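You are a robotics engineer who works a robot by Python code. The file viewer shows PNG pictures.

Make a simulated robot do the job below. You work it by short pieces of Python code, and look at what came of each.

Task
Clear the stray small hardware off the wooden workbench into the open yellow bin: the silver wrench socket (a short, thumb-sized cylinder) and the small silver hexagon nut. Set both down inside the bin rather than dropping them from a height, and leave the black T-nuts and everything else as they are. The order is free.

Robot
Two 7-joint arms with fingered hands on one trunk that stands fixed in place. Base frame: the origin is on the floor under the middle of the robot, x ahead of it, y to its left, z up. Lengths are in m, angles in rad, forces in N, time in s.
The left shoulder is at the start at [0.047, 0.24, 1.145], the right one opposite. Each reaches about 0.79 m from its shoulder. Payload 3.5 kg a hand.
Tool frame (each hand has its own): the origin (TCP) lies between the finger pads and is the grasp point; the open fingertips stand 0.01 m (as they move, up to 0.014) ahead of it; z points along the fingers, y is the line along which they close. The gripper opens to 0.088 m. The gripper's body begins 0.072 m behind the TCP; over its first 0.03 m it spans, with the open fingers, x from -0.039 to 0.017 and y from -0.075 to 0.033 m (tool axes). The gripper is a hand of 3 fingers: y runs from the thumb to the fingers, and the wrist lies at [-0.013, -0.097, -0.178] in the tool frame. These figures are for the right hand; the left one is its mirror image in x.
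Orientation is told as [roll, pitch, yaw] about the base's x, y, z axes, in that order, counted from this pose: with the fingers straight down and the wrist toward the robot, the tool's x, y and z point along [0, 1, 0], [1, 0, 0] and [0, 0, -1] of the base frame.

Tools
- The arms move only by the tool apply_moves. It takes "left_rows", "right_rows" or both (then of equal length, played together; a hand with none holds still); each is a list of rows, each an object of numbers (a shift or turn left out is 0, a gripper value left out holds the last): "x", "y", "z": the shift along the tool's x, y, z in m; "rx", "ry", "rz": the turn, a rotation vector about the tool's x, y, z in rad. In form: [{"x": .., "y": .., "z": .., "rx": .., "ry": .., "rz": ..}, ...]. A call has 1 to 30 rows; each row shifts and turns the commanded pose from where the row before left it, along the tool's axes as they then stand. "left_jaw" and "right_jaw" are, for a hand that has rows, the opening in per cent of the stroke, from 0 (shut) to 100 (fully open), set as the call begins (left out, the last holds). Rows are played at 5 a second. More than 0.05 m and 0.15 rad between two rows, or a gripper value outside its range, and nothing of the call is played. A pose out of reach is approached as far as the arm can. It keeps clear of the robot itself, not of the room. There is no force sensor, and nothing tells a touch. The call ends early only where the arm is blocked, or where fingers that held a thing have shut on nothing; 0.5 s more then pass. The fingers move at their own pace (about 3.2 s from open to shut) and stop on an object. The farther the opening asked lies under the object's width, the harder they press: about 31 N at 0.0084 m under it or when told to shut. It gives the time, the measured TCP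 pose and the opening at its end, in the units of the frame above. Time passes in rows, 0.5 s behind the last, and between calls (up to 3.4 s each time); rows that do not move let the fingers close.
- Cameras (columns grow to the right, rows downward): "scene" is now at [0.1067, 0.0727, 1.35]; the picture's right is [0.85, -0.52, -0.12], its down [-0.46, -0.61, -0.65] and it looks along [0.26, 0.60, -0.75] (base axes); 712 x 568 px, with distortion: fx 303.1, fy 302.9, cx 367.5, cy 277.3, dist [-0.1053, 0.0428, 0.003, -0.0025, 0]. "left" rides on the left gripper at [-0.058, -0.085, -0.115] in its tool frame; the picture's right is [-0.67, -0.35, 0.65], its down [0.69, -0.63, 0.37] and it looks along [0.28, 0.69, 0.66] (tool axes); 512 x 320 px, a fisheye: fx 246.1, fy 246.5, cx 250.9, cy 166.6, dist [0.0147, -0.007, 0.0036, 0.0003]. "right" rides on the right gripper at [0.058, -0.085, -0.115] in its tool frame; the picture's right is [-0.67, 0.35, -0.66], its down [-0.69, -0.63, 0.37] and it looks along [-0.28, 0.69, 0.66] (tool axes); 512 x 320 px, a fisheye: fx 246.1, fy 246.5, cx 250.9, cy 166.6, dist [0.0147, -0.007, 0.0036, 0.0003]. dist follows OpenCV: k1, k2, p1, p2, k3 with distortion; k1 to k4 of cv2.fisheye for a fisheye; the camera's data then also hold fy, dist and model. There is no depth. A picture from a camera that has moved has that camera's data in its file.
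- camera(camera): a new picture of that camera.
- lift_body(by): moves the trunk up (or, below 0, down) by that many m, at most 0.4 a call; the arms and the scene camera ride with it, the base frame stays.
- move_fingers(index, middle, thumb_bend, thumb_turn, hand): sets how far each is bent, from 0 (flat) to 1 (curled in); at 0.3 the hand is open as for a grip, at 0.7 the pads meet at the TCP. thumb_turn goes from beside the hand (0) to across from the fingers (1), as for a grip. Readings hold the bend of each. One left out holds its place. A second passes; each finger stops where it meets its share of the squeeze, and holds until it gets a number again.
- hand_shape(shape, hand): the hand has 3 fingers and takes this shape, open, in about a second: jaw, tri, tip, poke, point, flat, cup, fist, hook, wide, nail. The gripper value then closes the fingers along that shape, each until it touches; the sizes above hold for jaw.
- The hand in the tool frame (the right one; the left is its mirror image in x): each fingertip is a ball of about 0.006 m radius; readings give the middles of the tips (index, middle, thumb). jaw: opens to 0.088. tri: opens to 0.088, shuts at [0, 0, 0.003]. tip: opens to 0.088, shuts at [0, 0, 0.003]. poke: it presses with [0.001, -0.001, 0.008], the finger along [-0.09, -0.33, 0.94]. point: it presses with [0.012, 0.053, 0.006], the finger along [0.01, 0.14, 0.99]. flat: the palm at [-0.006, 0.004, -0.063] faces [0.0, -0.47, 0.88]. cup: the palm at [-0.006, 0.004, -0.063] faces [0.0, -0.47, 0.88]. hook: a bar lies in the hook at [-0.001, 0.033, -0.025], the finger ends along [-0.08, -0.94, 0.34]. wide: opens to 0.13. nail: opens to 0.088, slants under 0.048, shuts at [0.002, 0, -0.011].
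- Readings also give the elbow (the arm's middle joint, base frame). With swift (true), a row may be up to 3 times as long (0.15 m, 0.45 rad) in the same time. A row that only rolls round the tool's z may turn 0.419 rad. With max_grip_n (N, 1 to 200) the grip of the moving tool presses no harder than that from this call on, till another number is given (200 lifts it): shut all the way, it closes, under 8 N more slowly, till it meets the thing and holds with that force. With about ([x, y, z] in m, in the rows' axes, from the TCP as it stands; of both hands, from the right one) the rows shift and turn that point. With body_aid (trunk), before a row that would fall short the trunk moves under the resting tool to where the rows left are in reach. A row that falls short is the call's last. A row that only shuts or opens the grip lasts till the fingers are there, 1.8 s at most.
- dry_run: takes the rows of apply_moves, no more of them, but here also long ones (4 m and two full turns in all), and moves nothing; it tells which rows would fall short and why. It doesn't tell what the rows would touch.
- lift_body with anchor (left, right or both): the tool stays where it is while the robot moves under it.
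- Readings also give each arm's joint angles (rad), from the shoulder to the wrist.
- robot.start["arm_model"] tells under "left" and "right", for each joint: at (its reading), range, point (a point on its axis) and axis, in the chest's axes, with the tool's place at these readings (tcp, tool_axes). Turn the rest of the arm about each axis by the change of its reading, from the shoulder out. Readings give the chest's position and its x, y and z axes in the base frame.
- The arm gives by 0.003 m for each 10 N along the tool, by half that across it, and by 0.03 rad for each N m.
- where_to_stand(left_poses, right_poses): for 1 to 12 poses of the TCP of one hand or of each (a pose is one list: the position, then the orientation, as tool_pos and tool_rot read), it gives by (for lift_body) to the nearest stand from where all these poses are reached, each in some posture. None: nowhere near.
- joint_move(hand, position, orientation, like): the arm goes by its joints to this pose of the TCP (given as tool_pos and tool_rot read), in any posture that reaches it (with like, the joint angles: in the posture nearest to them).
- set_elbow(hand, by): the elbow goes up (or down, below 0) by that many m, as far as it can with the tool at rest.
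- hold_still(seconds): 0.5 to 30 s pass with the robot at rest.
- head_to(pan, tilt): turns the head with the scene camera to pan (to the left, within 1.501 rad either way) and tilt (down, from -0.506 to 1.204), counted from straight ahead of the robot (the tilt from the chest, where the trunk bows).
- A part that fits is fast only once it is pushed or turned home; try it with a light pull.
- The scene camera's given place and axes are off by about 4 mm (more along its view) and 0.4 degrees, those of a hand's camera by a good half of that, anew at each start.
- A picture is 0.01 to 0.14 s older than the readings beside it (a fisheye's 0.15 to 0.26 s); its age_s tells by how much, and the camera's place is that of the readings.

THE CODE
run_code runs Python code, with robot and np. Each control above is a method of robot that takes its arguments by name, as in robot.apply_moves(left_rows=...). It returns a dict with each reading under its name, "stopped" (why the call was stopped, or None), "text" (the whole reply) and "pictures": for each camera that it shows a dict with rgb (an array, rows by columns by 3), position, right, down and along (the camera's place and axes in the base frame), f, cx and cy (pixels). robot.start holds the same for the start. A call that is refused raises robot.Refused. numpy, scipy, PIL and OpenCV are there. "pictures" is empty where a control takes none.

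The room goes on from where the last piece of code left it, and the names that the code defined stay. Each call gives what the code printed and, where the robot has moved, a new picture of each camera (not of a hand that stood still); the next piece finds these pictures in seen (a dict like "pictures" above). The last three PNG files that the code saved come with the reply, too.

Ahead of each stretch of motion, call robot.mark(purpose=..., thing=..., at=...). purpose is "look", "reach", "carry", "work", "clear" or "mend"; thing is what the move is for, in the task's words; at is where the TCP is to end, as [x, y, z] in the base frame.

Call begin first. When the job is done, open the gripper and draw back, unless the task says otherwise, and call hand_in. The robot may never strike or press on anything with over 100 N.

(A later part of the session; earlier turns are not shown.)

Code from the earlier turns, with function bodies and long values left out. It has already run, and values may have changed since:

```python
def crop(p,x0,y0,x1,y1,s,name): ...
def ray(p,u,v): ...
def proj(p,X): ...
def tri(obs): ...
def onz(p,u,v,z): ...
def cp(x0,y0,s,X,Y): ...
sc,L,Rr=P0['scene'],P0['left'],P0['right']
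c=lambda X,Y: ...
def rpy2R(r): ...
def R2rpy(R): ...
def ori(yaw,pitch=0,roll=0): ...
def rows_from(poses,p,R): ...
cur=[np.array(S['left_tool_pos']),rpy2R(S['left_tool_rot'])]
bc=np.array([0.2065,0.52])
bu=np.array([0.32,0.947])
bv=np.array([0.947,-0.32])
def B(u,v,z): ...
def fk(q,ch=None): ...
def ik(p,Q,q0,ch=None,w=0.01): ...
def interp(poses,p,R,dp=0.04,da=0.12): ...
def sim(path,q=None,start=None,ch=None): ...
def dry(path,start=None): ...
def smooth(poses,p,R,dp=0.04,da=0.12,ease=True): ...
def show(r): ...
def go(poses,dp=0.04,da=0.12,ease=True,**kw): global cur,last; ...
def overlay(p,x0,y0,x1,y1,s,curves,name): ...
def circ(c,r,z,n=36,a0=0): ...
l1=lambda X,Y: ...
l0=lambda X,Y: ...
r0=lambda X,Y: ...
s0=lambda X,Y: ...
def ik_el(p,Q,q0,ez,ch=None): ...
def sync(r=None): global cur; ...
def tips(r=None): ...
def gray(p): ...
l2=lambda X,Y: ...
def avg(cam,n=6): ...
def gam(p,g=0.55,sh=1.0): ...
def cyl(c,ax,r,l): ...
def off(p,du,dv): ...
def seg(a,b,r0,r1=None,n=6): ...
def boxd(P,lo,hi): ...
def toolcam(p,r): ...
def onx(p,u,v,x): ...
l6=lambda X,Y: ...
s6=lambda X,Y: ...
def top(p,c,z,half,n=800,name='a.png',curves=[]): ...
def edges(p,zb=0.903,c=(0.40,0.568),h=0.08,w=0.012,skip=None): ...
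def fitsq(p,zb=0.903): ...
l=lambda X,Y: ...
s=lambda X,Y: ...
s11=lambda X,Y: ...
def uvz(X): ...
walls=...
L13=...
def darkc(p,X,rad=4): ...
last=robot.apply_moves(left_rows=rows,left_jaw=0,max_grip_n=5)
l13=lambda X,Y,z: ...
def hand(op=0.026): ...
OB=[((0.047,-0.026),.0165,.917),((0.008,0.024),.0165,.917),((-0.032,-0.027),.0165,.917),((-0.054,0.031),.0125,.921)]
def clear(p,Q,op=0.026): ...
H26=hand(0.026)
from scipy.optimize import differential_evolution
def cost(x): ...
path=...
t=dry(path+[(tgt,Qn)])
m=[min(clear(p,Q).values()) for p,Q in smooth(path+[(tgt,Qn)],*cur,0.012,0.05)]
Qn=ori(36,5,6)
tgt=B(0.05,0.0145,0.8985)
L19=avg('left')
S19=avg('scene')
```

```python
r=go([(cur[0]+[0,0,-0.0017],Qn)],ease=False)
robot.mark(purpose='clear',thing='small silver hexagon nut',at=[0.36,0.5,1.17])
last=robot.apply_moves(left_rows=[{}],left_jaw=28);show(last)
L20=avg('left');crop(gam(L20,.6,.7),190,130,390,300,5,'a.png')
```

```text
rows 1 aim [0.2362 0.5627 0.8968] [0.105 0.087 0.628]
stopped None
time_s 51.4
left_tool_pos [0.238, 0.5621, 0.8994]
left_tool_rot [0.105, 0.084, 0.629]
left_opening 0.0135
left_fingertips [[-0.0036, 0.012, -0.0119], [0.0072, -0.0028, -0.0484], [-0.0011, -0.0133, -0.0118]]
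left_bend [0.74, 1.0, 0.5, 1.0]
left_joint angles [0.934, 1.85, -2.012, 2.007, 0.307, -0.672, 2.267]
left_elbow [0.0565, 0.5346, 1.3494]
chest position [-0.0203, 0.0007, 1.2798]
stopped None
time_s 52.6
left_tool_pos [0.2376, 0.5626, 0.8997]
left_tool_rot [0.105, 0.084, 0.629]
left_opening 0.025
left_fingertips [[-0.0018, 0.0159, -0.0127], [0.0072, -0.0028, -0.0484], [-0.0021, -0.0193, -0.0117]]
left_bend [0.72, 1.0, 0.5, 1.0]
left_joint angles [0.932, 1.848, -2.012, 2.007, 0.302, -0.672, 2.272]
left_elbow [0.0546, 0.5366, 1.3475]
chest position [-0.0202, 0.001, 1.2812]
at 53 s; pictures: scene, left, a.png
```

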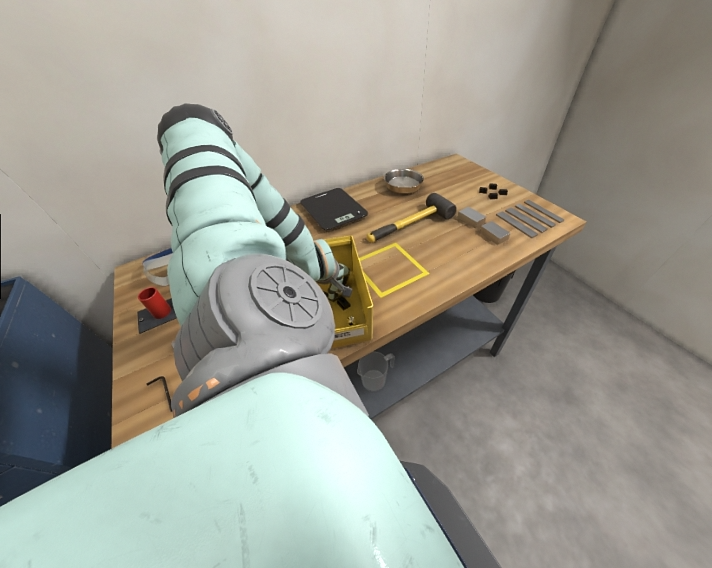

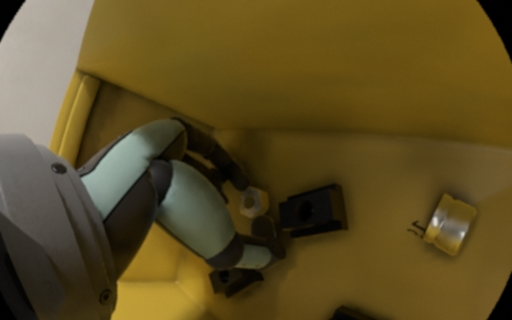

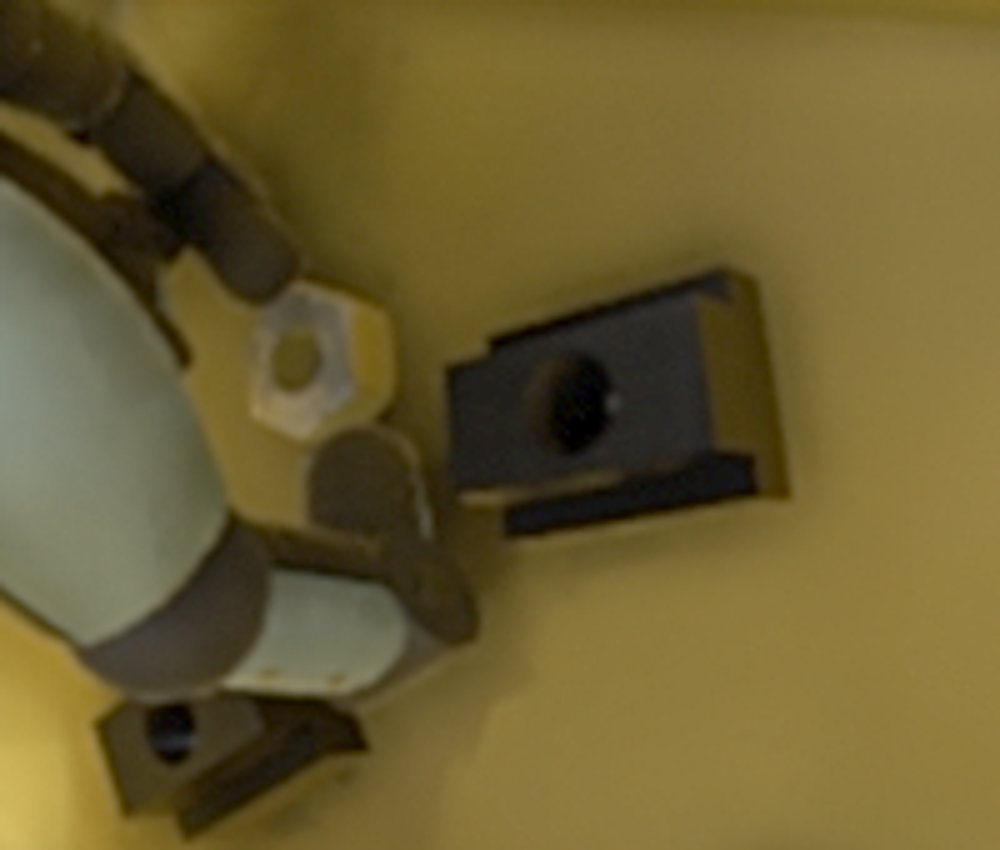

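```python
end=np.array([0.30,0.52,1.18])
robot.mark(purpose='clear',thing='small silver hexagon nut',at=end.tolist())
p1=[(cur[0]+[0,0,0.03],Qn),(B(0.042,0.007,0.975),Qn),(B(0.04,0.007,1.06),Qn)]
t=dry(p1+[(end,ori(50,5,0))]);print(t)
if t.startswith('every'):
    r=go(p1,dp=0.024)
    if not r['stopped']: r=go([(end,ori(50,5,0))],dp=0.03,left_jaw=100)
L21=avg('left');S21=avg('scene')
crop(gam(L21,.8,.5),200,150,440,320,5,'a.png');crop(S21,270,150,600,360,4,'b.png')
```

```text
every row is in reach
rows 9 aim [0.2259 0.5556 1.06  ] [0.105 0.087 0.628]
stopped None
time_s 54.9
left_tool_pos [0.2267, 0.5565, 1.0605]
left_tool_rot [0.107, 0.086, 0.629]
left_opening 0.0251
left_fingertips [[-0.0023, 0.018, -0.0115], [0.0073, -0.0041, -0.0399], [-0.0021, -0.0193, -0.0117]]
left_bend [0.7, 0.93, 0.5, 1.0]
left_joint angles [1.005, 2.353, -1.67, 2.286, 1.129, -0.719, 1.431]
left_elbow [-0.0584, 0.4865, 1.429]
chest position [-0.0203, 0.003, 1.2811]
rows 7 aim [0.3  0.52 1.18] [0.    0.087 0.873]
stopped None
time_s 56.7
left_tool_pos [0.2986, 0.5208, 1.1815]
left_tool_rot [0.003, 0.087, 0.869]
left_opening 0.0837
left_fingertips [[0.0002, 0.048, 0.002], [0.0073, -0.0041, -0.0399], [-0.0003, -0.0495, 0.0012]]
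left_bend [0.31, 0.93, 0.23, 0.97]
left_joint angles [1.047, 2.299, -1.152, 2.224, 1.789, -1.269, 1.63]
left_elbow [-0.0403, 0.4872, 1.4363]
chest position [-0.0199, 0.0029, 1.2809]
at 57 s; pictures: scene, left, a.png, b.png
```

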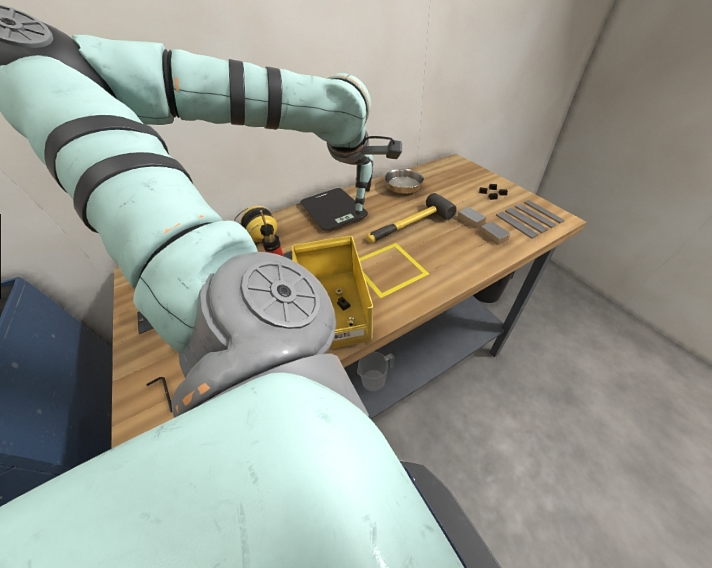

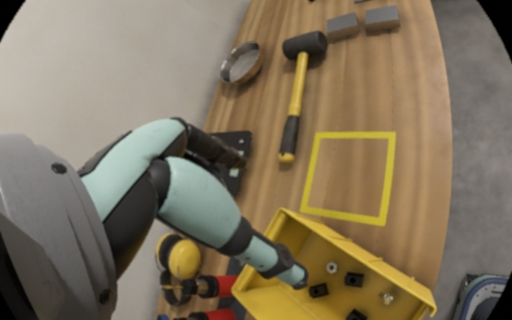

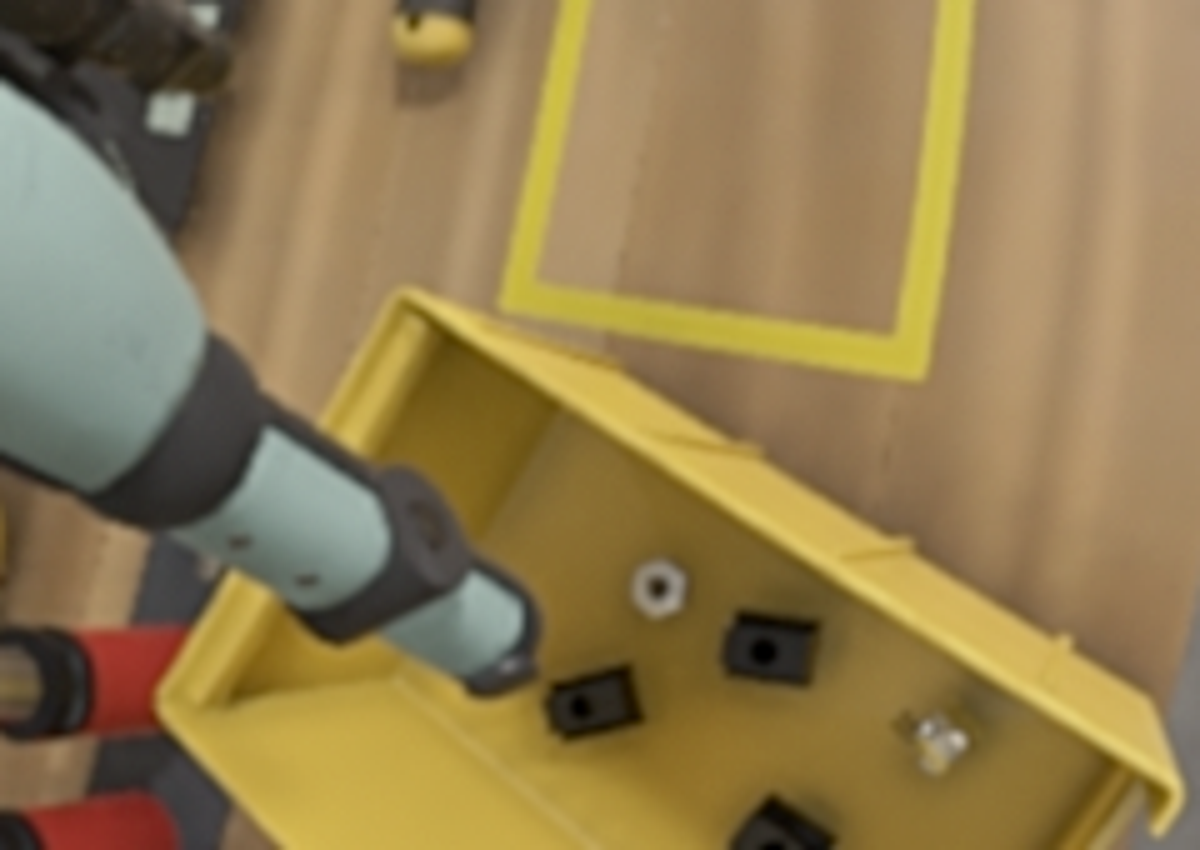

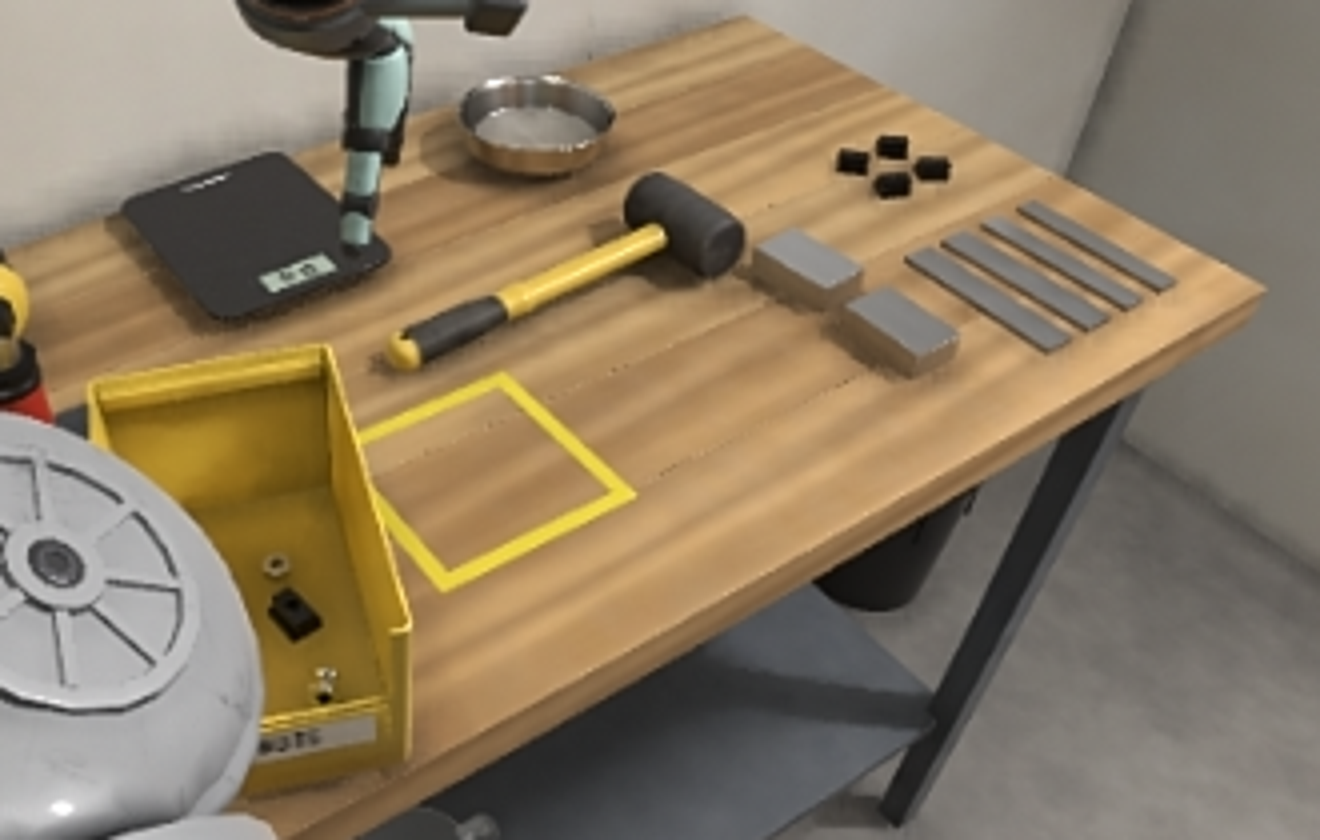

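```python
f=lambda X,Y,z:uvz(onz(L21,*cp(200,150,5,X,Y),z))
print('T-nuts',f(580,707,.917),f(762,651,.917),f(773,850,.917),'before',[o[0] for o in OB[:3]])
print('nut',f(657,587,.911),'socket',f(942,742,.912))
print('bin corners',f(405,293,1.026),f(1172,790,1.026),'before (0.116,0.072) (-0.109,0.072)')
```

```text
T-nuts [ 0.049 -0.026  0.917] [0.0088 0.0246 0.917 ] [-0.0317 -0.0249  0.917 ] before [(0.047, -0.026), (0.008, 0.024), (-0.032, -0.027)]
nut [0.0517 0.0206 0.911 ] socket [-0.0547  0.031   0.912 ]
bin corners [0.1203 0.073  1.026 ] [-0.1056  0.0723  1.026 ] before (0.116,0.072) (-0.109,0.072)
at 57 s; pictures: none, as the robot has not moved
```

Request:
hand_in()

```text
Handed in.
```

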